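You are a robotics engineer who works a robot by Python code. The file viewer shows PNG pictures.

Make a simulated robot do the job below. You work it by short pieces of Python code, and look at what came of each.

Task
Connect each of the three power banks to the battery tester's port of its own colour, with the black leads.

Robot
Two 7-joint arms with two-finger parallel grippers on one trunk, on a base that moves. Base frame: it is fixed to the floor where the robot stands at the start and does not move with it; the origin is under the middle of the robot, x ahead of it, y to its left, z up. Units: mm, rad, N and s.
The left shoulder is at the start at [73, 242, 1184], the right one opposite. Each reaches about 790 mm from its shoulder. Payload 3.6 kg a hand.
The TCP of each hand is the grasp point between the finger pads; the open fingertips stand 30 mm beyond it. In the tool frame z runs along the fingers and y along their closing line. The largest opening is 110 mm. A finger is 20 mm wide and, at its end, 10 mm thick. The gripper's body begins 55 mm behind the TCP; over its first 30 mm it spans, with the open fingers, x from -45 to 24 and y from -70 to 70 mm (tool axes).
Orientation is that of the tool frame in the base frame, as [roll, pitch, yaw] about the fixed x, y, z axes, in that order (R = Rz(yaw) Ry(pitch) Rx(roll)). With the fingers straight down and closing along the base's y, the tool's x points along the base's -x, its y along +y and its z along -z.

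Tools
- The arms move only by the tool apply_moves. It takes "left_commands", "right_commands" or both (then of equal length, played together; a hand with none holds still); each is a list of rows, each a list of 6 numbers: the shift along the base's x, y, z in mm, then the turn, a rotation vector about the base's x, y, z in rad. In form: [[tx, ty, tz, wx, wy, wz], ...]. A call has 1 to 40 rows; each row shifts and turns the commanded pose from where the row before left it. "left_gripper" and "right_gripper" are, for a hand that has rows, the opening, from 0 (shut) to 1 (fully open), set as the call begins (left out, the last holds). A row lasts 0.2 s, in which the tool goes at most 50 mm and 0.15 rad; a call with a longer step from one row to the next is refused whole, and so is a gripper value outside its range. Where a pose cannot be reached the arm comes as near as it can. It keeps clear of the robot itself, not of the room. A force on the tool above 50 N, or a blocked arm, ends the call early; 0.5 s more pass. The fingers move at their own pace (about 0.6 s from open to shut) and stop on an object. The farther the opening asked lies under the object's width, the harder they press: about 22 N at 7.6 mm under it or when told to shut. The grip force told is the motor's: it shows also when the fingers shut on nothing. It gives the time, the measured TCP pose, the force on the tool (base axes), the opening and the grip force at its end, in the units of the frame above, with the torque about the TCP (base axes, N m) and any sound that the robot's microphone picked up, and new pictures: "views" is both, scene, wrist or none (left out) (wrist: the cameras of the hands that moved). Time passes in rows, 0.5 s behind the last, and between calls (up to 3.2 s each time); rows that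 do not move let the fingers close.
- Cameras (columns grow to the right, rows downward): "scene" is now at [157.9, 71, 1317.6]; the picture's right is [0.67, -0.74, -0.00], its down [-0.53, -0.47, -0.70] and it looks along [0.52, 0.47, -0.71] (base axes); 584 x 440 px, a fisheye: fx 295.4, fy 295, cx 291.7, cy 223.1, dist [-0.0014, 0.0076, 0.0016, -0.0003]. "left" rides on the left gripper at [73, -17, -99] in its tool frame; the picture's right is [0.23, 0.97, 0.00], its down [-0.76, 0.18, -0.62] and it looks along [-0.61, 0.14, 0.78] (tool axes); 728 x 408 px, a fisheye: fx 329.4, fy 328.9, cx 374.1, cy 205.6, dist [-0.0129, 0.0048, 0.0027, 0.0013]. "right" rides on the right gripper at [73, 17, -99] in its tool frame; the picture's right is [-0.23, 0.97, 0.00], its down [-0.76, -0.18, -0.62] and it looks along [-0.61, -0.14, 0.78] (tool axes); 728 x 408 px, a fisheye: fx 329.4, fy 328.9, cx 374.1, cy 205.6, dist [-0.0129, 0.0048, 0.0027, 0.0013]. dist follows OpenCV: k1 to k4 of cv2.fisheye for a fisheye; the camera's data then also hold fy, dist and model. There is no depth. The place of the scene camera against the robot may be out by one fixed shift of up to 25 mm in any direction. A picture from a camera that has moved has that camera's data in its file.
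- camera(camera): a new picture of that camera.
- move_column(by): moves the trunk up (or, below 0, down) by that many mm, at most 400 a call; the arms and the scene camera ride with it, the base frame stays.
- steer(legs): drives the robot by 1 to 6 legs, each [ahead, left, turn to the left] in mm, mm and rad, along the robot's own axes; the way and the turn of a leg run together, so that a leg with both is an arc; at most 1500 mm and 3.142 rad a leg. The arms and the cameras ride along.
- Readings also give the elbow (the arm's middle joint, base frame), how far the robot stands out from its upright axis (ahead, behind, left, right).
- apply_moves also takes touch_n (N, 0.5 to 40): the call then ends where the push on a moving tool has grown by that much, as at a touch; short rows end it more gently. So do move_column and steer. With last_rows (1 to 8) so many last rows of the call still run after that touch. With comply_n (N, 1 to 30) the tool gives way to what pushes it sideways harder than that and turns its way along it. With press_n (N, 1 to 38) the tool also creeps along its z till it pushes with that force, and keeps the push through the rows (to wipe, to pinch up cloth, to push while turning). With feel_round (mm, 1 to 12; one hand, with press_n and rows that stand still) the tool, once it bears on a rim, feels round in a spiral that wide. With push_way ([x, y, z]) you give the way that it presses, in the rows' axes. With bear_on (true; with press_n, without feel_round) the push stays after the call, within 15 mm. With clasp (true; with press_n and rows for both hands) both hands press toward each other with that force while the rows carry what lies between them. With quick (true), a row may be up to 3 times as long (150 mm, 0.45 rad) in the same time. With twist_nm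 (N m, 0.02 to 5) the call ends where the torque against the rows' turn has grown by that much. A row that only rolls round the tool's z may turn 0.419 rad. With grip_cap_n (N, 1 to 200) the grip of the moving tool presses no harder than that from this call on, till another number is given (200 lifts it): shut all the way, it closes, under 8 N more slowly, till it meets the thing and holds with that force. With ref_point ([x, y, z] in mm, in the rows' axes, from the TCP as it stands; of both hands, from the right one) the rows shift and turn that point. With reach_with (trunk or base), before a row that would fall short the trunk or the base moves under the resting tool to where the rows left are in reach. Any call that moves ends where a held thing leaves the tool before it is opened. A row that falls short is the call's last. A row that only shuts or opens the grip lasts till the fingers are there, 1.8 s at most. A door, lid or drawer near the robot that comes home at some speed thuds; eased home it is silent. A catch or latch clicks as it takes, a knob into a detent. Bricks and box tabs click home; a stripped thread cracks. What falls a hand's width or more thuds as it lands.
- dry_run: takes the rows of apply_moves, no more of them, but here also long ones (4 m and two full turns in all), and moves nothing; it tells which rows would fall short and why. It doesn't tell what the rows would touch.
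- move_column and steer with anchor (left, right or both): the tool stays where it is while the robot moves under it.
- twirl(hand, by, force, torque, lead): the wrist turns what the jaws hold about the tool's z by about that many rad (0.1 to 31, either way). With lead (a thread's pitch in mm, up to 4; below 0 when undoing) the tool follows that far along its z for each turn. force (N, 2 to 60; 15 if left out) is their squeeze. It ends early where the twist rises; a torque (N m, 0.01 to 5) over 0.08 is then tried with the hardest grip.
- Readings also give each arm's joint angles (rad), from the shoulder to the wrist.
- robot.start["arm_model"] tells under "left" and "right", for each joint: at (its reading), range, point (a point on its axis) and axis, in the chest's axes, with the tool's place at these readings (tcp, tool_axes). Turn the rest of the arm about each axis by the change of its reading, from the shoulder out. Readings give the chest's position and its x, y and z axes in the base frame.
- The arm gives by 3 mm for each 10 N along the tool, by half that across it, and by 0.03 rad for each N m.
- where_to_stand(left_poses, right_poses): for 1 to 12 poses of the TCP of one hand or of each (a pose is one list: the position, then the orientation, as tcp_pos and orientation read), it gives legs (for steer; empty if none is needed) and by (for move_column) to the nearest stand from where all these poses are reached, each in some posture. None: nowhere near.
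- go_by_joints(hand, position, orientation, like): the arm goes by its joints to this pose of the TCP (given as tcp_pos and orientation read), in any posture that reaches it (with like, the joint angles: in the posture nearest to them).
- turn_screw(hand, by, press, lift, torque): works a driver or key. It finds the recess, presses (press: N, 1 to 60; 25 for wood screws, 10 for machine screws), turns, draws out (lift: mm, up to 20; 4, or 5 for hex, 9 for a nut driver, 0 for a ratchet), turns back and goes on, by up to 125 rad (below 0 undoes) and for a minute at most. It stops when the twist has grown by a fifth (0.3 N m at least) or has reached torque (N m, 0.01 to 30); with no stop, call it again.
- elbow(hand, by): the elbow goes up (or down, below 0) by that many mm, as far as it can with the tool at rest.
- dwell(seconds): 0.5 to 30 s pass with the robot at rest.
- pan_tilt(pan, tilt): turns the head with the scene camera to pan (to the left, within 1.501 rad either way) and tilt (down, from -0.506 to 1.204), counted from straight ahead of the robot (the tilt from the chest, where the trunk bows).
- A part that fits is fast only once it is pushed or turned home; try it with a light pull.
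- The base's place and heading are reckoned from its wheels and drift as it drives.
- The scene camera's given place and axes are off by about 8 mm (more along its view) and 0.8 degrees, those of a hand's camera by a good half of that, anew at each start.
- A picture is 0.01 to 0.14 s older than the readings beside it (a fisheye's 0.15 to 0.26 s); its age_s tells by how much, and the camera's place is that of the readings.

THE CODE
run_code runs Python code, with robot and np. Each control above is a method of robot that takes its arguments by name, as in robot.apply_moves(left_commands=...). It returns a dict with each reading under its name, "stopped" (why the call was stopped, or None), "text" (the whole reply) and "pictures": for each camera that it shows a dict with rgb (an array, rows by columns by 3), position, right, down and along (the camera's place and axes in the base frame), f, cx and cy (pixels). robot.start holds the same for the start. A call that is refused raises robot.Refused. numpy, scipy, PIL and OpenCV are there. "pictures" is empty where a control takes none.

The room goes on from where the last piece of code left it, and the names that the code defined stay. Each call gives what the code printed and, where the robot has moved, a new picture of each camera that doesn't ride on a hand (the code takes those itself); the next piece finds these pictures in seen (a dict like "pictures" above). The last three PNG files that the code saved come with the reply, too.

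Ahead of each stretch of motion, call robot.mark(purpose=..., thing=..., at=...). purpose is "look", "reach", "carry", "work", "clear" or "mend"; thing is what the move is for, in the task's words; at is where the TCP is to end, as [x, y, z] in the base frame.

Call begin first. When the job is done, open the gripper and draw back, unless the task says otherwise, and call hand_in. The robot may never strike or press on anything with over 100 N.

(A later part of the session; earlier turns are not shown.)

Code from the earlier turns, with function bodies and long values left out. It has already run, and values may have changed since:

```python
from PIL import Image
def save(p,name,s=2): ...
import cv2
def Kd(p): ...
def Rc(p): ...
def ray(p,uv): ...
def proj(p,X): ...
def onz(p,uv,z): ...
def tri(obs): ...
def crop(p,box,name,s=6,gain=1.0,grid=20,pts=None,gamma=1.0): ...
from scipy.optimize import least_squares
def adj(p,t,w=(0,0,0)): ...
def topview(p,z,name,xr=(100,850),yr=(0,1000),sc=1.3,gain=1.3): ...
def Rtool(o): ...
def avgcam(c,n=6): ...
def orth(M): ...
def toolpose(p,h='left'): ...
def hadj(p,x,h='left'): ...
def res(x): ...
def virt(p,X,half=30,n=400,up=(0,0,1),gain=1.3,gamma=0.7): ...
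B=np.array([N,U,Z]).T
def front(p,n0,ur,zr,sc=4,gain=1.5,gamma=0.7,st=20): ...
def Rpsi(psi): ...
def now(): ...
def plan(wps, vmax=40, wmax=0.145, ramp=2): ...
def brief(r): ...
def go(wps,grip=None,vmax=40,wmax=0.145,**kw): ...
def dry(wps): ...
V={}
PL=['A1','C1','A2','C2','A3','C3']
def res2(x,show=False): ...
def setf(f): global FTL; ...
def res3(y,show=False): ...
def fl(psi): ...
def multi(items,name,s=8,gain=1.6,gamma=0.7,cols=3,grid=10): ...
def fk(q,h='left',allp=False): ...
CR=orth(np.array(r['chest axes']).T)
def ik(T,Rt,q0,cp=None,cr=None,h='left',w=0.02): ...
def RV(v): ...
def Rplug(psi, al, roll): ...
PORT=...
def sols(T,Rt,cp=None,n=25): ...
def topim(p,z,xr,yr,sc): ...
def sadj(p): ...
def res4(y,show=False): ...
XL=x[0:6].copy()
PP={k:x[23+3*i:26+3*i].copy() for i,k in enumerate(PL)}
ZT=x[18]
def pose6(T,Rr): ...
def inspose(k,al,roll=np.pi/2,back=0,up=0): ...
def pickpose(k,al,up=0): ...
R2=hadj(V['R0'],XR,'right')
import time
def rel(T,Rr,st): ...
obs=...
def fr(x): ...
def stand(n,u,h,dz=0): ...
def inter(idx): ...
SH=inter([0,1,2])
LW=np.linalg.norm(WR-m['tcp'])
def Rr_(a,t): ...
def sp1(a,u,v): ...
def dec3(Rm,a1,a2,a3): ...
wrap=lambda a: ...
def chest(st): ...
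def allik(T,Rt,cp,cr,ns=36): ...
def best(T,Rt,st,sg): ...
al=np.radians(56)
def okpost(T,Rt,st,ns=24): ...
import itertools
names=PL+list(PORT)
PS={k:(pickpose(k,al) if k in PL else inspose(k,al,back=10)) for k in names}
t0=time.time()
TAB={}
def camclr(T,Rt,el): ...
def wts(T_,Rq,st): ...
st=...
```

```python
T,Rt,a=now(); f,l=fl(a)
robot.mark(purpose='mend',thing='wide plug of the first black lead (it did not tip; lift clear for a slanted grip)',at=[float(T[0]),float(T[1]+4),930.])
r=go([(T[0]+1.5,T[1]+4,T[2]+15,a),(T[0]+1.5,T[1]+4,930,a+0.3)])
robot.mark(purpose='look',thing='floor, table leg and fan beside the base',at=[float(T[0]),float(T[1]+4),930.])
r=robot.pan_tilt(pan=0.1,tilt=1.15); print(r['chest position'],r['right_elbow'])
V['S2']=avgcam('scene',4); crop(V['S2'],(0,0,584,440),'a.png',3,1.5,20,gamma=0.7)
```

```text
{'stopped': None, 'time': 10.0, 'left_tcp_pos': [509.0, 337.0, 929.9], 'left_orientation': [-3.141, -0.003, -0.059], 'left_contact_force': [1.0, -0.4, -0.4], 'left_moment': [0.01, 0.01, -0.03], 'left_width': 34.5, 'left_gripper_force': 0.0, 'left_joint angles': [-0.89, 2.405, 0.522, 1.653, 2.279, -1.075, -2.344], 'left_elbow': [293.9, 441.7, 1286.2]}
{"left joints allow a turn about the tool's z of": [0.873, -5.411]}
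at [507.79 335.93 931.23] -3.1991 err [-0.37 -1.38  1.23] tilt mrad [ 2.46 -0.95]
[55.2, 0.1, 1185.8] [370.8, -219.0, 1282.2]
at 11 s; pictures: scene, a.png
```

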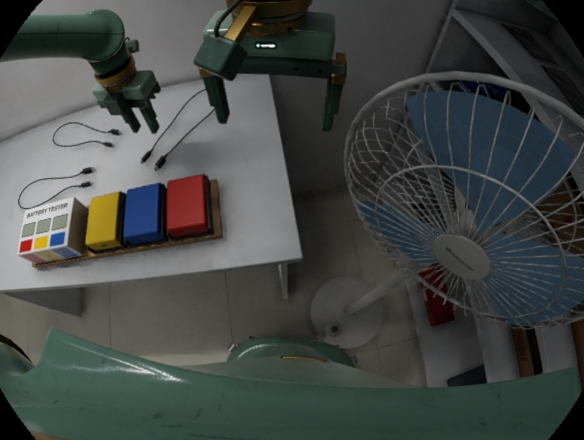

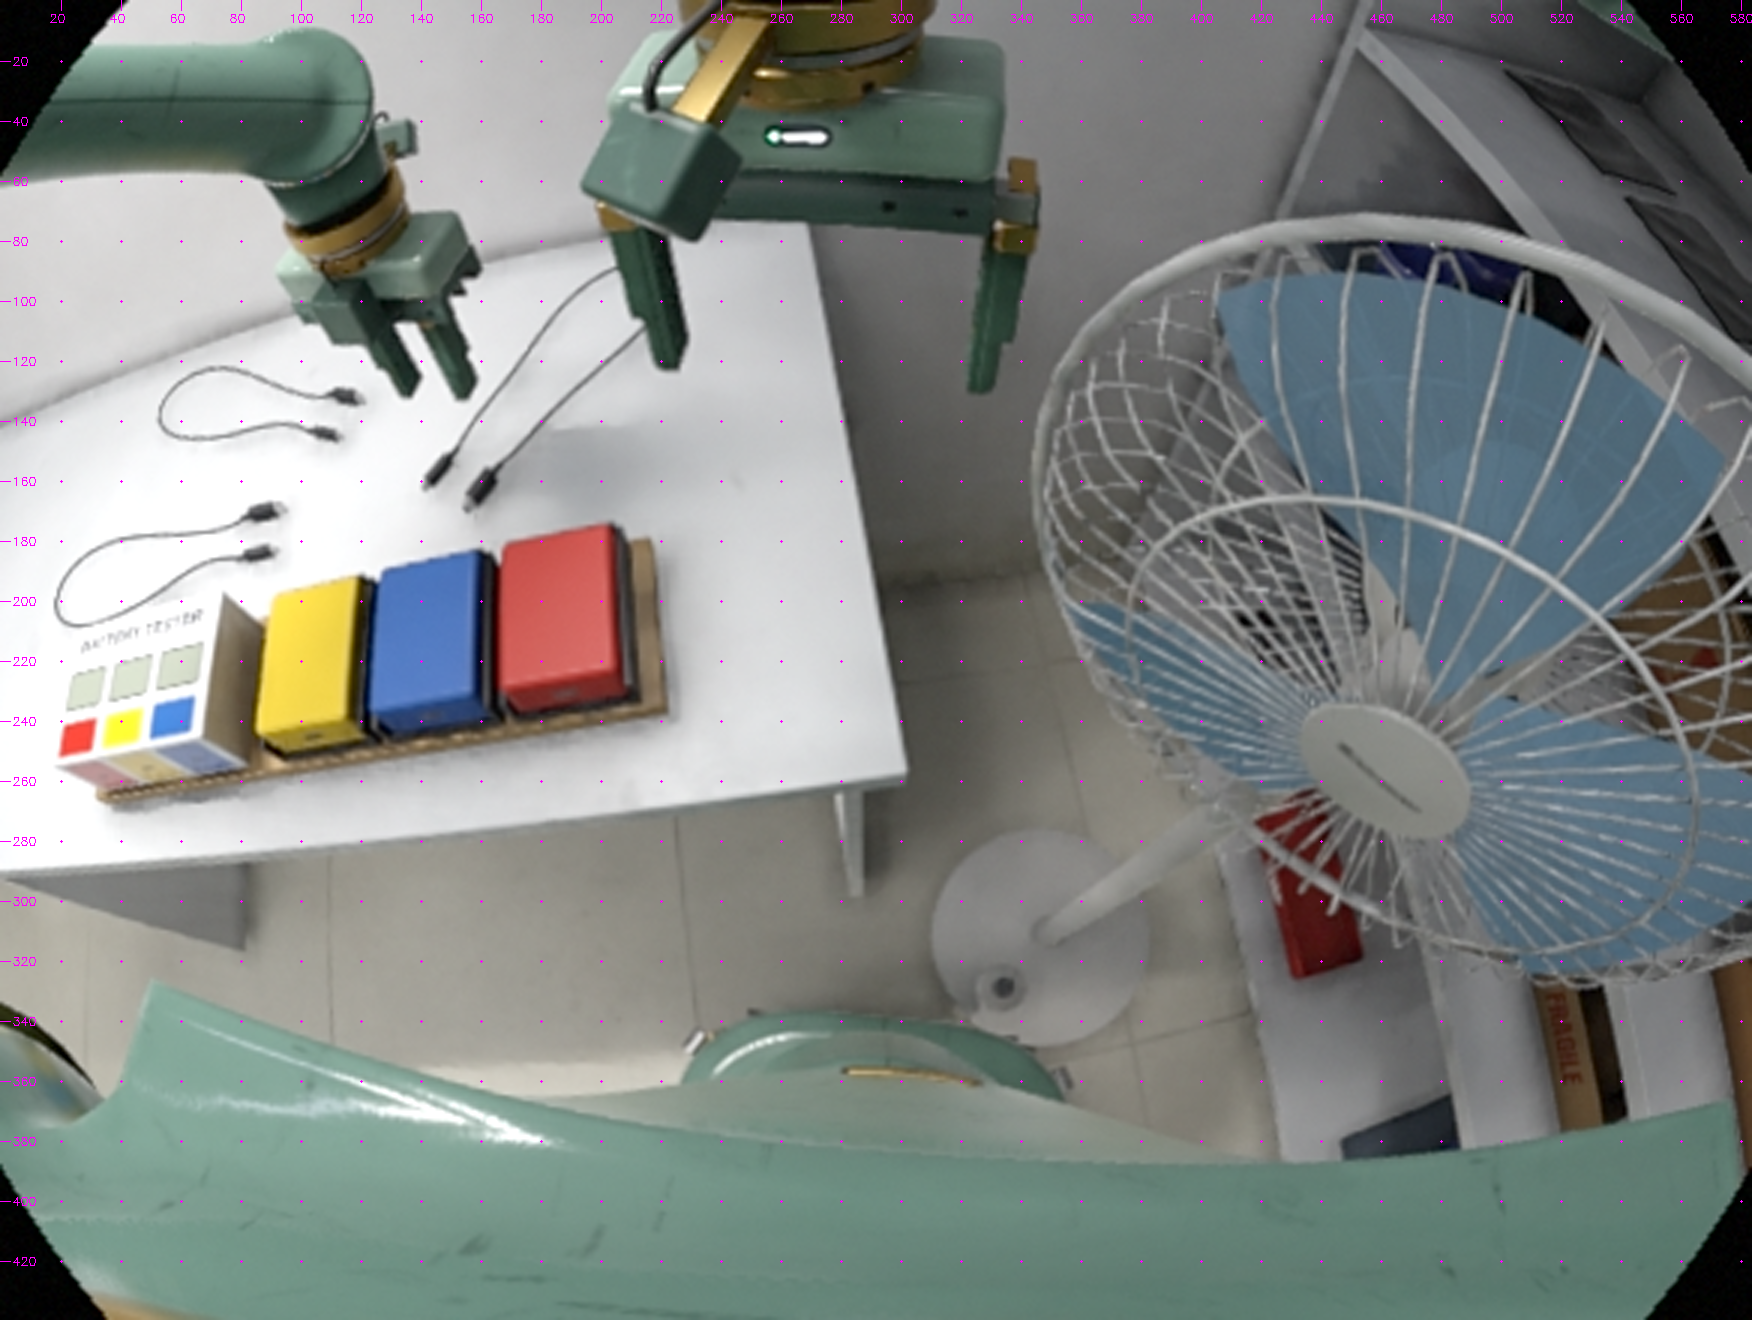

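```python
q=sadj(V['S2']); print(V['S2']['position'])
for uv in [(230,347),(250,337),(285,337),(322,341),(354,358)]: print(uv,onz(q,uv,60),onz(q,uv,250))
print('leg',onz(q,(285,298),0),'pole',onz(q,(349,310),30),'fan foot edge',onz(q,(312,325),10),onz(q,(330,344),10))
print('hub',tri([(q,(460,258)),(R2,(40,70))]))
obs2=obs+[(q,u) for u in [(346,155),(360,112),(400,85),(450,74),(500,80),(560,115),(352,200)]]
def fr(x):
    c=x[:3]; n_=np.array([np.cos(x[3])*np.cos(x[5]),np.sin(x[3])*np.cos(x[5]),np.sin(x[5])]); o=[]
    for p,u in obs2:
        a,d=ray(p,u); X=a+d*((c-a)@n_)/(d@n_); o.append(np.linalg.norm(X-c)-x[4])
    return o+[x[5]*20,(x[4]-200)/20]
s_=least_squares(fr,[314,-183,998,-.6,193,0]); print(s_.x,s_.fun)
for z in (1000,1100,1200): print('chest front',onz(q,(240,358),z))
```

```text
[ 153.     7.5 1284.8]
(230, 347) [137.96 264.01  60.  ] [142.12 226.96 250.  ]
(250, 337) [192.2  186.91  60.  ] [188.01 161.74 250.  ]
(285, 337) [209.97  44.45  60.  ] [203.04  41.21 250.  ]
(322, 341) [ 207.27 -107.72   60.  ] [200.76 -87.53 250.  ]
(354, 358) [ 143.55 -246.5    60.  ] [ 146.84 -204.94  250.  ]
leg [384.35  64.06   0.  ] pole [ 350.91 -217.03   30.  ] fan foot edge [275.24 -64.13  10.  ] [ 198.38 -148.41   10.  ]
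hub (array([ 280.44, -178.07,  980.85]), [0.3, 0.3])
[ 313.82 -182.18 1000.4    -0.61  192.06   -0.03] [-1.43 -5.86  1.47  1.56 -1.12 -1.11  4.82  1.11  0.73 -0.16 -1.49  0.1
 -2.96  0.86 -0.24  1.69  2.56 -1.92  1.37 -0.55 -0.4 ]
chest front [ 149.12   69.49 1000.  ]
chest front [ 154.51   53.82 1100.  ]
chest front [ 159.89   38.14 1200.  ]
at 11 s; pictures: none, as the robot has not moved
```

```python
st=stand(120,145,-0.37); d=RV([0,0,0.185])@np.array([st[0]-4,st[1]-79,0])*1.006; print(st,d)
robot.mark(purpose='reach',thing='wide plug of the first black lead (stand from which plugs and ports are reached)',at=[508.,336.,931.])
r=robot.steer(legs=[[0,80,0],[float(d[0]),float(d[1]),-0.37]],anchor='left'); print(r['text'])
r=robot.pan_tilt(pan=1.15,tilt=1.0); print(r['head pan, tilt'])
V['h2']=avgcam('left'); save(V['h2'],'left.png'); V['S3']=avgcam('scene'); crop(V['S3'],(0,0,584,440),'a.png',3,1.3,20,gamma=0.8)
```

```text
(np.float64(75.25508355549601), np.float64(172.51571638275544), -0.37, 0) [ 53.15 105.66   0.  ]
time: 16.9
left_tcp_pos: [510.3, 338.2, 930.6]
left_orientation: [-3.139, -0.009, -0.063]
left_contact_force: [0.4, 0.1, -0.6]
left_moment: [0.02, 0.01, -0.02]
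left_width: 34.5
left_gripper_force: 0.0
left_joint angles: [-0.531, 2.32, 0.178, 2.339, 1.813, -0.859, -1.511]
left_elbow: [457.7, 528.5, 1332.5]
right_tcp_pos: [474.5, 88.3, 1070.2]
right_orientation: [-3.14, 0.0, 2.771]
right_contact_force: [0.6, 0.3, -0.8]
right_moment: [-0.02, -0.02, -0.01]
right_width: 110.1
right_gripper_force: 0.1
right_joint angles: [2.053, 0.031, -1.682, 1.607, -1.785, 1.763, -2.147]
right_elbow: [336.8, -163.5, 1281.6]
trunk travel left (down, up): [-299.0, 464.0]
robot x, y, heading: [74.7, 176.1, -0.369]
stands out: [465.0, 318.0, 545.0, 299.0]
chest position: [122.7, 156.2, 1185.7]
chest axes: [[0.9218, -0.3581, -0.1488], [0.3621, 0.9322, -0.0005], [0.1389, -0.0534, 0.9889]]
head pan, tilt: [0.099, 1.148]
[1.152, 1.0]
at 19 s; pictures: scene, left.png, a.png
```

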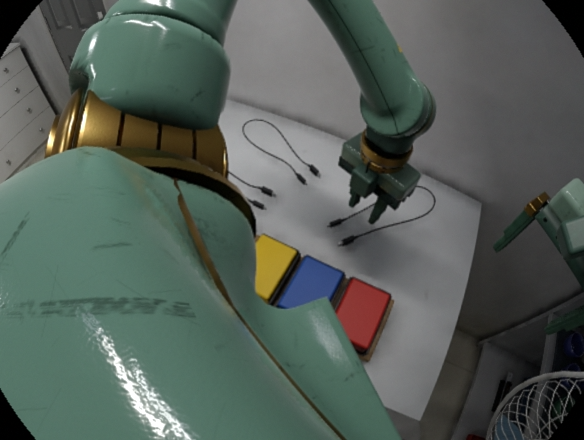

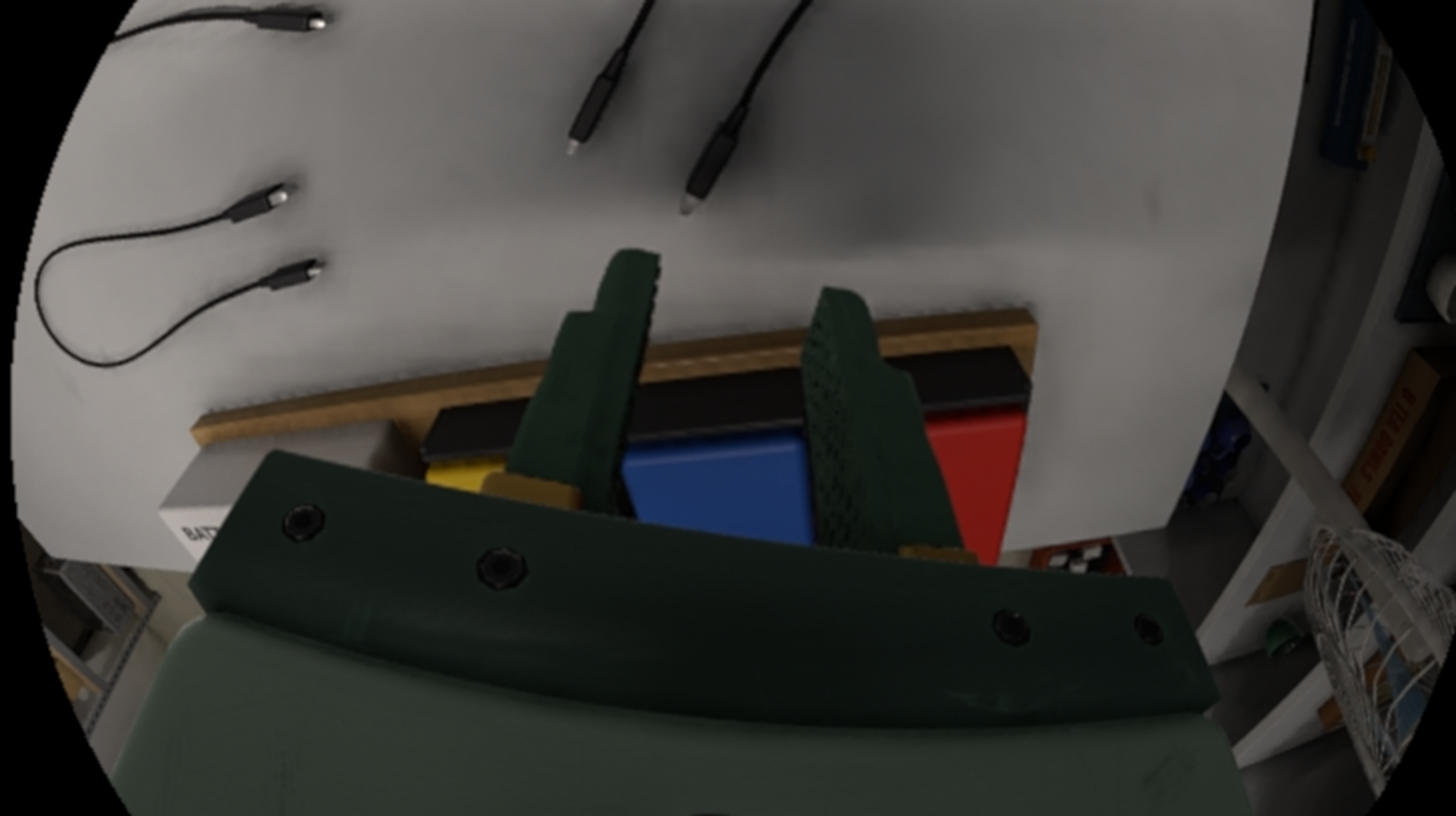

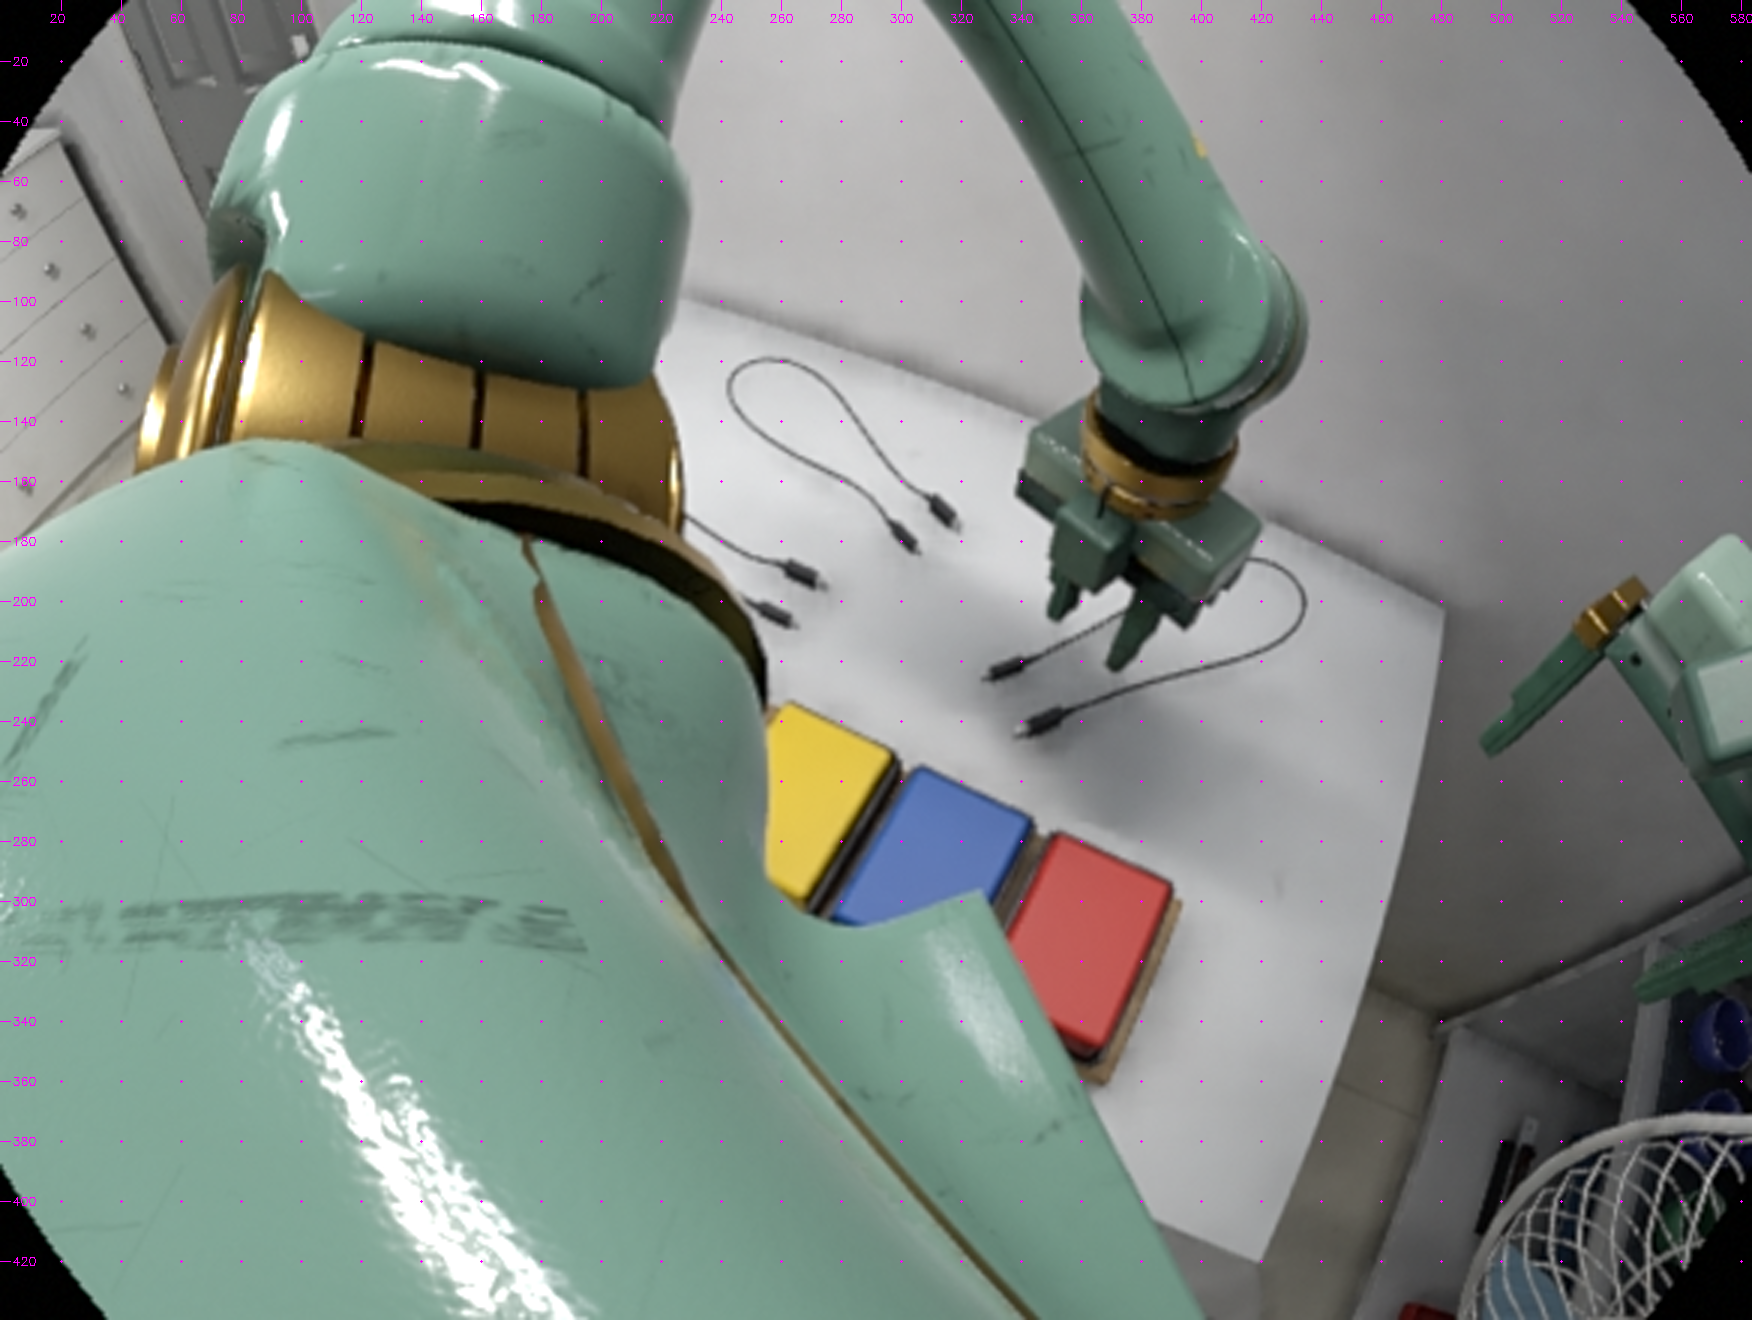

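```python
CP=np.array(r['chest position']); CR0=CR.copy(); CR=orth(np.array(r['chest axes']).T); QN=np.array(r['left_joint angles'])
DIM={'A':np.array([27.,8,15.3]),'C':np.array([27.,6.5,11.8])}
from scipy.spatial import ConvexHull
from scipy.ndimage import map_coordinates, gaussian_filter
CORN=np.array(list(itertools.product((-1,1),repeat=3)),float)
def boxpts(c,M,d): return c+(CORN*d/2)@M.T
def drawbox(p,X,box,s,im,col=(0,255,0)):
    uv=proj(p,X); uv=((uv-[box[0],box[1]]+.5)*s*16).astype(int)
    for i in range(8):
        for j in range(i):
            if np.abs(CORN[i]-CORN[j]).sum()==2: cv2.line(im,tuple(map(int,uv[i])),tuple(map(int,uv[j])),col,1,cv2.LINE_AA,4)
def over(p,boxes,ctr,h=35,s=8,gain=1.8,gamma=0.7):
    cx,cy=proj(p,ctr); x0=int(np.clip(cx-h,0,p['rgb'].shape[1]-2*h)); y0=int(np.clip(cy-h,0,p['rgb'].shape[0]-2*h)); box=(x0,y0,x0+2*h,y0+2*h)
    crop(p,box,'/tmp/_m.bmp',s,gain,10,None,gamma); im=np.array(Image.open('/tmp/_m.bmp'))
    for X in boxes: drawbox(p,X,box,s,im)
    return im
def plugbox(k,pp=None,zt=None):
    pp=PP[k] if pp is None else pp; zt=ZT if zt is None else zt
    d=DIM[k[0]]; return boxpts(np.array([pp[0],pp[1],zt+d[2]/2]),RV([0,0,pp[2]]),d)
t1=hadj(V['t1'],XL); a1=onz(t1,(332.5,183.5),ZT+15.3); a2=onz(t1,(341.5,133),ZT+15.3); print(a1,a2,onz(t1,(347,102),ZT+7.6))
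b=onz(t1,(347,102),ZT+7.6); ps=np.arctan2(a1[1]-b[1],a1[0]-b[0])-2*np.pi; PP['A1']=np.r_[(a1-13.5*fl(ps)[0])[:2],ps]; print(PP['A1'])
q=hadj(V['h2'],XL)
ims=[over(q,[plugbox(k)],plugbox(k).mean(0)) for k in ['A1','C1','A2','C2','C3','C3']]
Image.fromarray(np.vstack([np.hstack(ims[:3]),np.hstack(ims[3:])])).save('a.png')
al=np.radians(55)
def posts(T,Rt,ns=36,nat=True):
    out=[]
    W=T-LW*Rt[:,2]
    for mg,q,el in allik(T,Rt,CP,CR,ns):
        e=el@B; ec=CR.T@(el-CP); mid=(e+W@B)/2
        if (e[2]>935 or e[0]<255) and (mid[2]>850 or mid[0]<265) and (ec[1]>200 or abs(ec[0])>200) and (q[1]<1.57 or not nat): out.append((min(mg,q[3]-0.45),q,e,camclr(T,Rt,el)))
    return sorted(out,key=lambda s:(s[1][5]>0,s[1][2]))
for up in (45,0):
    print(up)
    for s_ in posts(*pickpose('A1',al,up)):
        if s_[0]>0.05: print('  ',round(s_[0],2),s_[1],s_[2].round(),round(s_[3]))
for s_ in posts(*inspose('Bblue',al)):
    if s_[0]>0.1: print('  B',round(s_[0],2),s_[1],s_[2].round(),round(s_[3]))
```

```text
[493.47 351.3  792.92] [518.79 342.3  792.92] [529.65 338.51 785.22]
[506.2  346.8   -3.48]
45
   0.06 [ 1.65 -0.34  2.26  1.33 -1.8  -1.91 -0.04] [ 510.   48. 1144.] 78
   0.13 [ 1.73 -0.27  2.43  1.33 -1.98 -1.81  0.  ] [ 527.   59. 1164.] 81
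   0.06 [ 1.76  0.59 -2.5   1.33 -1.38  1.93  2.89] [ 634.  261. 1171.] 83
   0.1 [ 1.67  0.67 -2.31  1.33 -1.57  2.04  2.9 ] [ 634.  282. 1152.] 81
   0.12 [ 1.57  0.73 -2.1   1.33 -1.78  2.18  2.88] [ 631.  300. 1130.] 79
   0.17 [ 1.44  0.78 -1.87  1.33 -2.    2.35  2.83] [ 626.  315. 1107.] 76
   0.28 [ 1.29  0.79 -1.63  1.33 -2.28  2.56  2.72] [ 618.  326. 1082.] 73
   0.06 [ 1.65 -0.34  2.26  1.33  0.11  1.91  1.87] [ 510.   48. 1144.] 78
   0.13 [ 1.73 -0.27  2.43  1.33  0.02  1.81  2.01] [ 527.   59. 1164.] 81
0
   0.06 [ 1.4   0.69 -1.98  1.19  2.81 -2.19  1.24] [ 622.  291. 1091.] 77
   0.09 [ 1.28  0.71 -1.76  1.19  2.78 -2.35  1.38] [ 615.  304. 1070.] 73
   0.08 [ 1.16  0.72 -1.53  1.19  2.79 -2.54  1.55] [ 605.  313. 1049.] 69
   0.07 [ 1.48 -0.33  2.15  1.19 -1.64 -1.96 -0.  ] [ 507.   58. 1097.] 75
   0.13 [ 1.56 -0.27  2.32  1.19 -1.84 -1.86  0.02] [ 522.   65. 1115.] 78
   0.08 [ 1.63 -0.2   2.49  1.19 -2.02 -1.77  0.06] [ 538.   75. 1131.] 81
   0.14 [ 1.59  0.58 -2.39  1.19 -1.47  1.94  2.86] [ 628.  257. 1126.] 82
   0.14 [ 1.5   0.64 -2.19  1.19 -1.67  2.06  2.86] [ 626.  276. 1110.] 80
   0.17 [ 1.4   0.69 -1.98  1.19 -1.88  2.19  2.83] [ 622.  291. 1091.] 77
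   0.23 [ 1.28  0.71 -1.76  1.19 -2.12  2.35  2.77] [ 615.  304. 1070.] 73
   0.32 [ 1.16  0.72 -1.53  1.19 -2.39  2.54  2.66] [ 605.  313. 1049.] 69
   0.07 [ 1.48 -0.33  2.15  1.19  0.22  1.96  1.86] [ 507.   58. 1097.] 75
   0.13 [ 1.56 -0.27  2.32  1.19  0.13  1.86  1.98] [ 522.   65. 1115.] 78
   0.08 [ 1.63 -0.2   2.49  1.19  0.02  1.77  2.1 ] [ 538.   75. 1131.] 81
  B 0.33 [ 0.09  0.76 -1.91  1.96 -0.74 -2.54  1.35] [421. 467. 939.] 70
  B 0.56 [-0.1   0.79 -1.68  1.96 -1.02 -2.26  1.19] [395. 495. 951.] 80
  B 0.56 [-0.3   0.79 -1.43  1.96 -1.23 -2.04  1.1 ] [364. 517. 965.] 90
  B 0.56 [-0.49  0.75 -1.19  1.96 -1.42 -1.84  1.05] [330. 534. 979.] 99
  B 0.5 [-0.65  0.69 -0.98  1.96 -1.6  -1.66  1.04] [293. 544. 993.] 106
  B 0.36 [-0.79  0.6  -0.79  1.96 -1.78 -1.5   1.06] [ 255.  547. 1007.] 112
  B 0.26 [-0.9   0.49 -0.63  1.96 -1.96 -1.35  1.11] [ 217.  543. 1021.] 115
  B 0.17 [-0.98  0.38 -0.49  1.96 -2.15 -1.23  1.2 ] [ 181.  532. 1033.] 115
  B 0.11 [-1.04  0.25 -0.37  1.96 -2.35 -1.13  1.31] [ 146.  515. 1044.] 115
  B 0.33 [ 0.09  0.76 -1.91  1.96  0.38  2.54  2.47] [421. 467. 939.] 70
  B 0.3 [-0.1   0.79 -1.68  1.96  0.49  2.26  2.7 ] [395. 495. 951.] 80
  B 0.12 [-0.3   0.79 -1.43  1.96  0.55  2.04  2.88] [364. 517. 965.] 90
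  B 0.21 [-0.9   0.49 -0.63  1.96  0.42  1.35 -2.79] [ 217.  543. 1021.] 115
  B 0.17 [-0.98  0.38 -0.49  1.96  0.31  1.23 -2.62] [ 181.  532. 1033.] 115
  B 0.11 [-1.04  0.25 -0.37  1.96  0.18  1.13 -2.44] [ 146.  515. 1044.] 115
at 19 s; pictures: a.png
```

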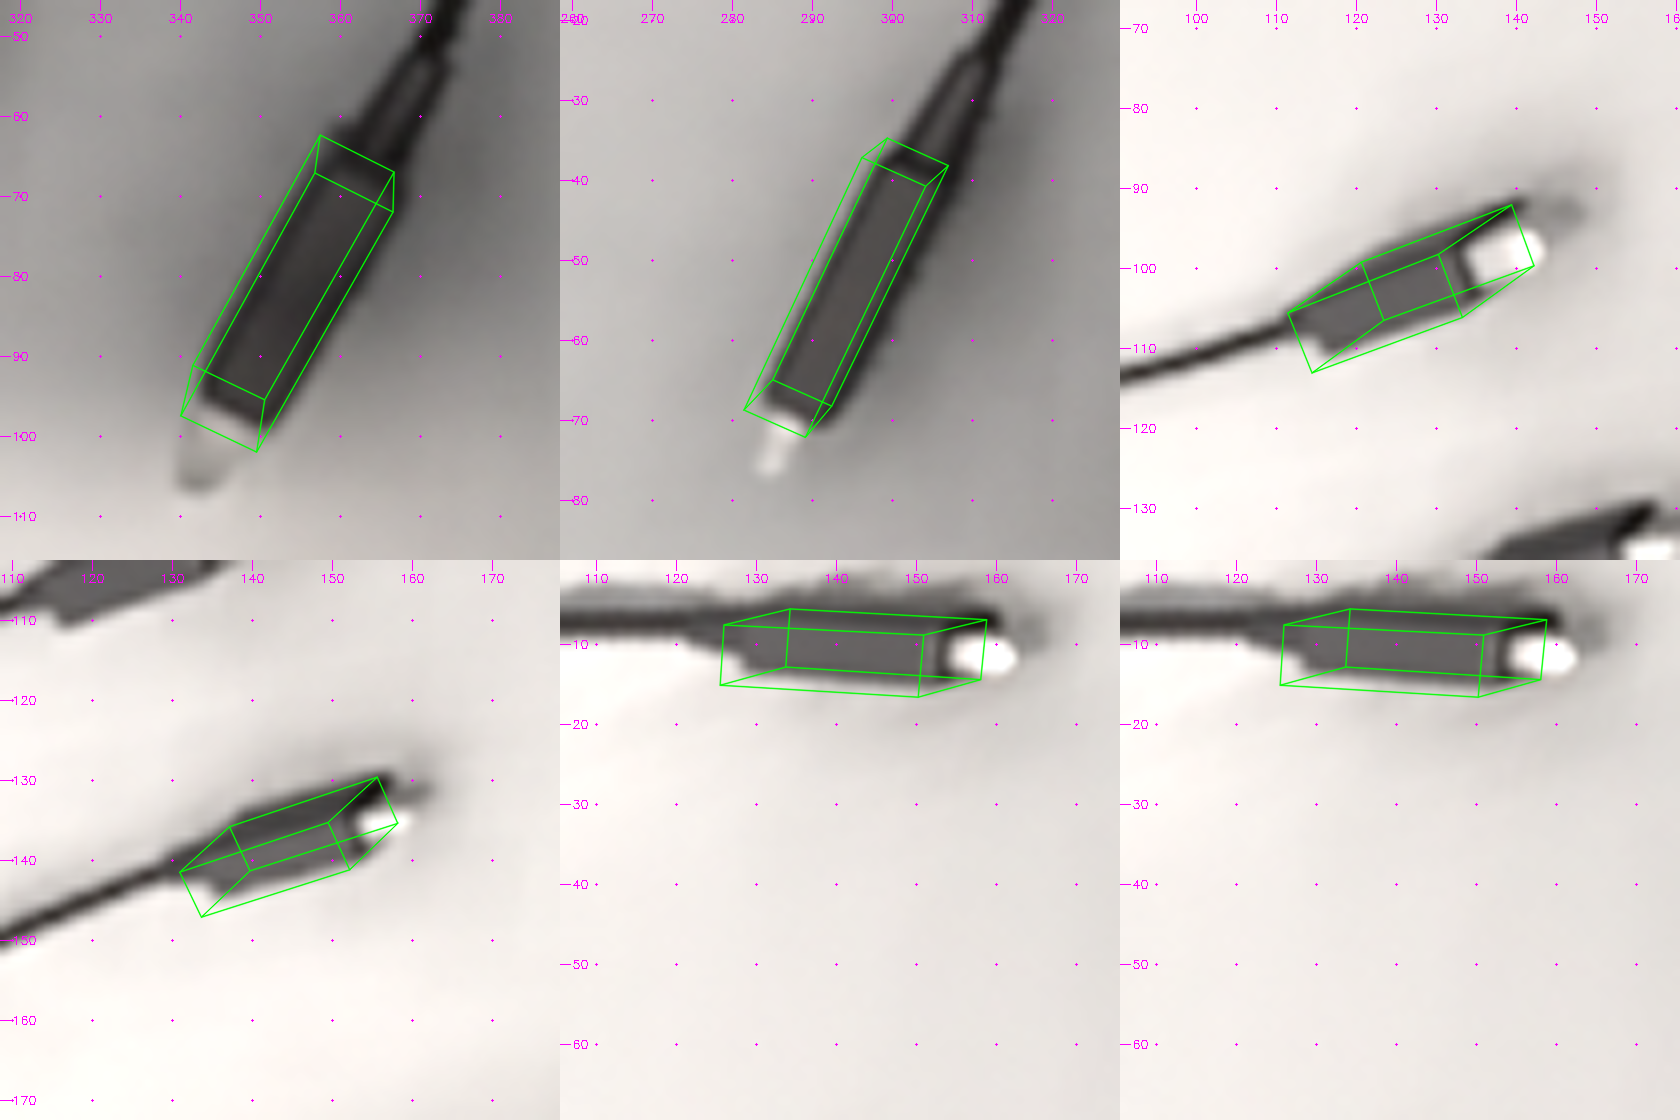

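```python
def fkw(q):
    p_,R1,Ps,As=fk(q); return CP+CR@p_,CR@R1,CP+CR@Ps[3]
def show_path(qs,n=12):
    for q0,q1 in zip(qs[:-1],qs[1:]):
        for t in np.linspace(0,1,n):
            T_,Rq,el=fkw(np.array(q0)*(1-t)+np.array(q1)*t)
            print(round(t,2),'tip',((T_+30*Rq[:,2])@B).round(),'cam',((T_+Rq@[83,-19,-112])@B).round(),'wr',((T_-190*Rq[:,2])@B).round(),'el',(el@B).round(),'plug',(Rq@[np.cos(al),0,np.sin(al)])@B)
qa=np.array([1.57,0.73,-2.1,1.33,-1.78,2.18,2.88])
show_path([QN,qa])
print()
Tq,Rq=inspose('Bblue',al,back=35,up=70)
for s_ in posts(Tq,Rq):
    if s_[0]>0.2: print('  B',round(s_[0],2),s_[1],s_[2].round(),round(s_[3]))
for s_ in posts(*pickpose('A1',al,110)):
    if s_[0]>0.02: print('  up',round(s_[0],2),s_[1],s_[2].round(),round(s_[3]))
```

```text
0.0 tip [583. 183. 900.] cam [ 666.  173. 1043.] wr [ 581.  183. 1120.] el [ 585.  379. 1333.] plug [ 0.55 -0.19 -0.81]
0.09 tip [669. 170. 921.] cam [ 717.  244. 1061.] wr [ 623.  233. 1127.] el [ 565.  435. 1325.] plug [ 0.73 -0.12 -0.68]
0.18 tip [729. 170. 947.] cam [ 739.  302. 1046.] wr [ 652.  283. 1119.] el [ 546.  481. 1301.] plug [ 0.76 -0.09 -0.64]
0.27 tip [756. 170. 963.] cam [ 742.  330. 1007.] wr [ 669.  323. 1096.] el [ 532.  514. 1265.] plug [ 0.7  -0.18 -0.69]
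0.36 tip [751. 161. 964.] cam [729. 325. 958.] wr [ 679.  345. 1060.] el [ 526.  531. 1221.] plug [ 0.54 -0.37 -0.75]
0.45 tip [718. 138. 950.] cam [698. 298. 913.] wr [ 685.  345. 1017.] el [ 529.  532. 1175.] plug [ 0.26 -0.58 -0.77]
0.55 tip [663. 111. 926.] cam [654. 270. 881.] wr [689. 324. 977.] el [ 540.  516. 1134.] plug [-0.15 -0.65 -0.74]
0.64 tip [597.  93. 896.] cam [613. 255. 867.] wr [693. 285. 945.] el [ 558.  486. 1103.] plug [-0.57 -0.49 -0.66]
0.73 tip [540.  95. 864.] cam [595. 251. 875.] wr [698. 235. 926.] el [ 580.  446. 1086.] plug [-0.84 -0.11 -0.54]
0.82 tip [512. 120. 834.] cam [604. 238. 905.] wr [704. 183. 922.] el [ 602.  399. 1085.] plug [-0.88  0.32 -0.35]
0.91 tip [528. 158. 818.] cam [621. 198. 949.] wr [714. 132. 933.] el [ 620.  348. 1100.] plug [-0.81  0.57 -0.12]
1.0 tip [584. 191. 833.] cam [627. 137. 983.] wr [728.  86. 961.] el [ 631.  299. 1131.] plug [-0.81  0.59 -0.01]

  B 0.35 [-0.11  0.78 -1.83  2.16 -1.09 -2.38  1.01] [388. 497. 951.] 60
  B 0.35 [-0.32  0.8  -1.59  2.16 -1.3  -2.13  0.92] [360. 524. 971.] 74
  B 0.35 [-0.53  0.79 -1.35  2.16 -1.48 -1.93  0.88] [327. 545. 992.] 87
  B 0.35 [-0.72  0.74 -1.12  2.16 -1.64 -1.74  0.88] [ 292.  558. 1014.] 97
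  B 0.26 [-0.89  0.66 -0.93  2.16 -1.81 -1.58  0.91] [ 255.  565. 1036.] 105
  B 0.35 [-0.11  0.78 -1.83  2.16  0.27  2.38  2.36] [388. 497. 951.] 60
  B 0.35 [-0.32  0.8  -1.59  2.16  0.37  2.13  2.59] [360. 524. 971.] 74
  B 0.23 [-0.53  0.79 -1.35  2.16  0.42  1.93  2.78] [327. 545. 992.] 87
  up 0.05 [ 1.86 -0.35  2.36  1.47 -1.94 -1.9  -0.05] [ 508.   45. 1205.] 78
  up 0.05 [ 1.94 -0.27  2.51  1.47 -2.11 -1.82  0.01] [ 524.   61. 1226.] 80
  up 0.1 [ 1.92  0.68 -2.46  1.47 -1.46  2.07  2.9 ] [ 634.  289. 1210.] 81
  up 0.1 [ 1.81  0.77 -2.26  1.47 -1.66  2.21  2.91] [ 635.  309. 1186.] 80
  up 0.13 [ 1.67  0.83 -2.03  1.47 -1.88  2.37  2.87] [ 633.  326. 1160.] 78
  up 0.23 [ 1.51  0.86 -1.78  1.47 -2.14  2.59  2.77] [ 629.  338. 1131.] 77
  up 0.05 [ 1.86 -0.35  2.36  1.47 -0.03  1.9   1.87] [ 508.   45. 1205.] 78
  up 0.05 [ 1.94 -0.27  2.51  1.47 -0.11  1.82  2.01] [ 524.   61. 1226.] 80
at 19 s; pictures: none, as the robot has not moved
```

```python
qb=np.array([1.85,0.74,-2.33,1.47,-1.59,2.16,2.91]); show_path([QN,qb])
for s_ in posts(*pickpose('A1',np.radians(42),95)):
    if s_[0]>0.02: print('  up',round(s_[0],2),s_[1],s_[2].round(),round(s_[3]))
```

```text
0.0 tip [583. 183. 900.] cam [ 666.  173. 1043.] wr [ 581.  183. 1120.] el [ 585.  379. 1333.] plug [ 0.55 -0.19 -0.81]
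0.09 tip [666. 173. 923.] cam [ 714.  248. 1062.] wr [ 621.  235. 1129.] el [ 562.  438. 1328.] plug [ 0.72 -0.11 -0.68]
0.18 tip [722. 172. 950.] cam [ 731.  306. 1047.] wr [ 646.  285. 1123.] el [ 541.  485. 1304.] plug [ 0.74 -0.08 -0.66]
0.27 tip [746. 168. 969.] cam [ 729.  328. 1007.] wr [ 661.  323. 1100.] el [ 527.  519. 1266.] plug [ 0.67 -0.19 -0.72]
0.36 tip [738. 152. 975.] cam [713. 314. 961.] wr [ 669.  340. 1065.] el [ 522.  535. 1221.] plug [ 0.5  -0.41 -0.76]
0.45 tip [703. 122. 971.] cam [680. 279. 924.] wr [ 674.  333. 1026.] el [ 528.  532. 1177.] plug [ 0.21 -0.63 -0.75]
0.55 tip [647.  89. 960.] cam [636. 244. 903.] wr [679. 304. 991.] el [ 544.  514. 1139.] plug [-0.21 -0.71 -0.68]
0.64 tip [580.  69. 942.] cam [597. 228. 899.] wr [684. 261. 968.] el [ 566.  481. 1115.] plug [-0.63 -0.52 -0.58]
0.73 tip [523.  73. 916.] cam [584. 227. 914.] wr [690. 211. 959.] el [ 591.  439. 1108.] plug [-0.88 -0.11 -0.47]
0.82 tip [500. 104. 890.] cam [599. 220. 952.] wr [698. 162. 965.] el [ 614.  392. 1120.] plug [-0.89  0.33 -0.31]
0.91 tip [522. 149. 877.] cam [ 620.  189. 1005.] wr [711. 121. 986.] el [ 630.  345. 1150.] plug [-0.81  0.58 -0.1 ]
1.0 tip [583. 193. 899.] cam [ 628.  137. 1048.] wr [ 731.   89. 1025.] el [ 635.  303. 1195.] plug [-0.82  0.58 -0.  ]
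  up 0.11 [ 1.94  0.83 -2.36  1.67  2.75 -1.84  1.18] [ 632.  334. 1213.] 97
  up 0.14 [ 1.79  0.91 -2.12  1.67  2.72 -2.    1.33] [ 631.  353. 1183.] 94
  up 0.14 [ 1.6   0.96 -1.84  1.67  2.72 -2.19  1.5 ] [ 626.  367. 1151.] 91
  up 0.09 [ 1.38  0.98 -1.54  1.67  2.77 -2.41  1.69] [ 618.  376. 1118.] 87
  up 0.06 [ 2.03 -0.32  2.51  1.67 -2.11 -1.48 -0.23] [ 506.   52. 1252.] 99
  up 0.16 [ 1.16  0.95 -1.24  1.67 -2.54  2.7   2.79] [ 608.  379. 1084.] 82
  up 0.06 [ 2.03 -0.32  2.51  1.67  0.17  1.48  2.05] [ 506.   52. 1252.] 99
at 19 s; pictures: none, as the robot has not moved
```

```python
Tq,Rq=pickpose('A1',al,110); p6=pose6(Tq,Rq)
robot.mark(purpose='reach',thing='wide plug of the first black lead',at=pose6(*pickpose('A1',al))[:3])
try:
    r=robot.go_by_joints(hand='left',position=p6[:3],orientation=p6[3:],like=list(map(float,qb))); brief(r)
    V['h3']=avgcam('left'); save(V['h3'],'left.png')
except robot.Refused as e: print('refused',e)
```

```text
{'stopped': None, 'time': 23.5, 'left_tcp_pos': [528.4, 337.6, 914.6], 'left_orientation': [3.139, -0.962, 2.804], 'left_contact_force': [0.6, -0.2, 0.3], 'left_moment': [0.0, -0.02, -0.02], 'left_width': 34.5, 'left_gripper_force': 0.0, 'left_joint angles': [1.841, 0.744, -2.318, 1.478, -1.602, 2.164, 2.911], 'left_elbow': [526.9, 469.1, 1189.4]}
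at 23 s; pictures: scene, left.png
```

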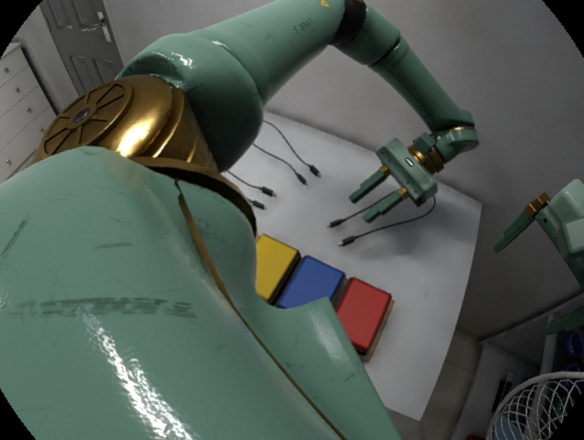

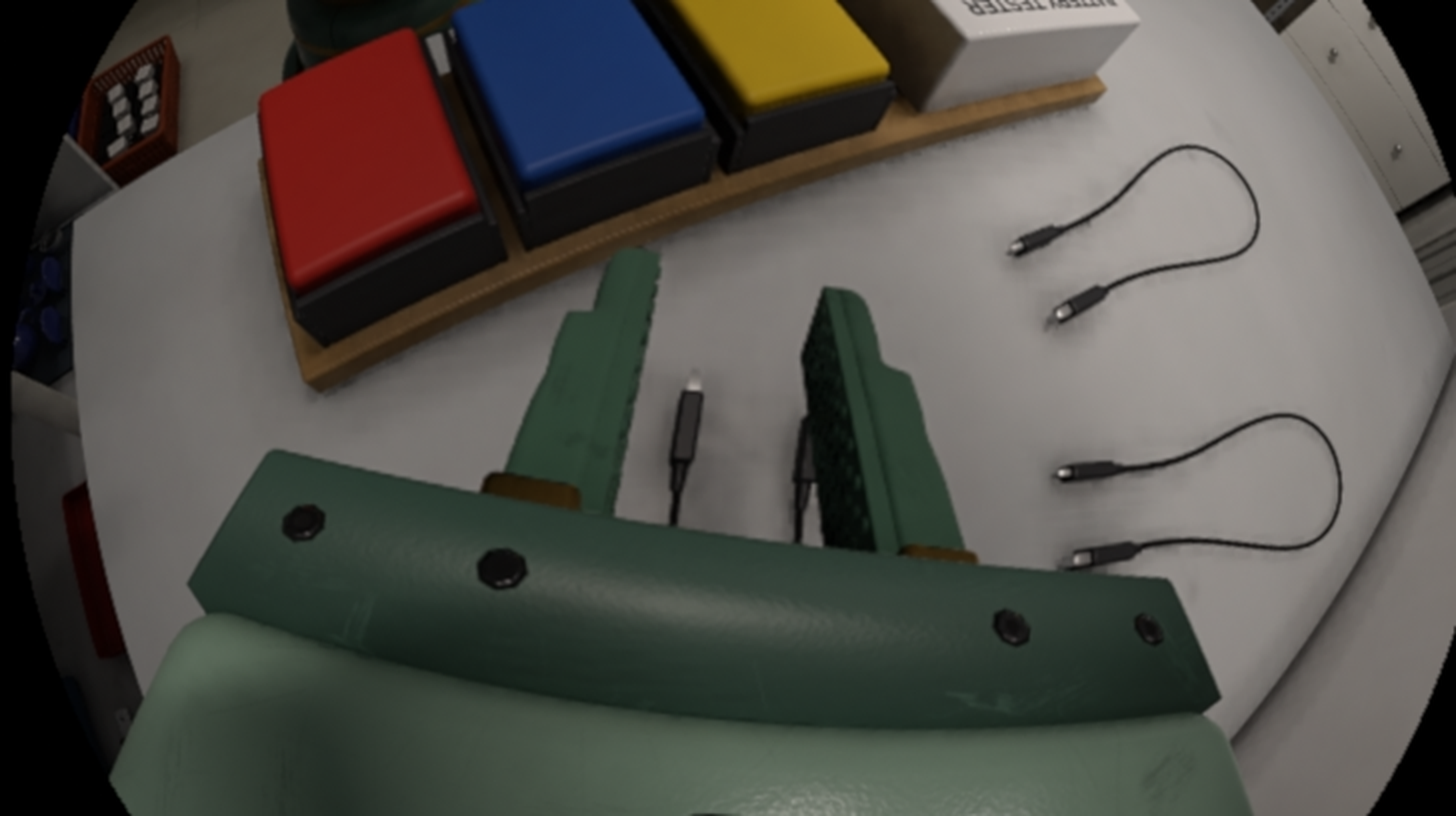

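```python
V['h3']=avgcam('left',10); q=hadj(V['h3'],XL)
ims=[over(q,[],plugbox(k).mean(0),h=30,s=9,gain=1.6) for k in ['A1','A2','C2','C3','A3']]+[over(q,[],onz(q,(320,135),800),h=30,s=9,gain=1.6)]
Image.fromarray(np.vstack([np.hstack(ims[:3]),np.hstack(ims[3:])])).save('a.png')
for k in ['A1','A2','C2','C3','A3']:
    X=plugbox(k); print(k,proj(q,[(X[5]+X[7])/2,(X[1]+X[3])/2]).ravel())
q=hadj(V['h2'],XL)
ims=[over(q,[],plugbox(k).mean(0),h=30,s=9,gain=1.6) for k in ['A1','C1','A2','C2','C3','C3']]
Image.fromarray(np.vstack([np.hstack(ims[:3]),np.hstack(ims[3:])])).save('b.png')
```

```text
A1 [344.01 195.77 338.86 230.3 ]
A2 [533.19 153.58 548.04 145.38]
C2 [509.31 121.99 524.65 114.61]
C3 [534.96 235.45 555.16 233.3 ]
A3 [545.32 277.87 565.34 273.92]
at 23 s; pictures: a.png, b.png
```

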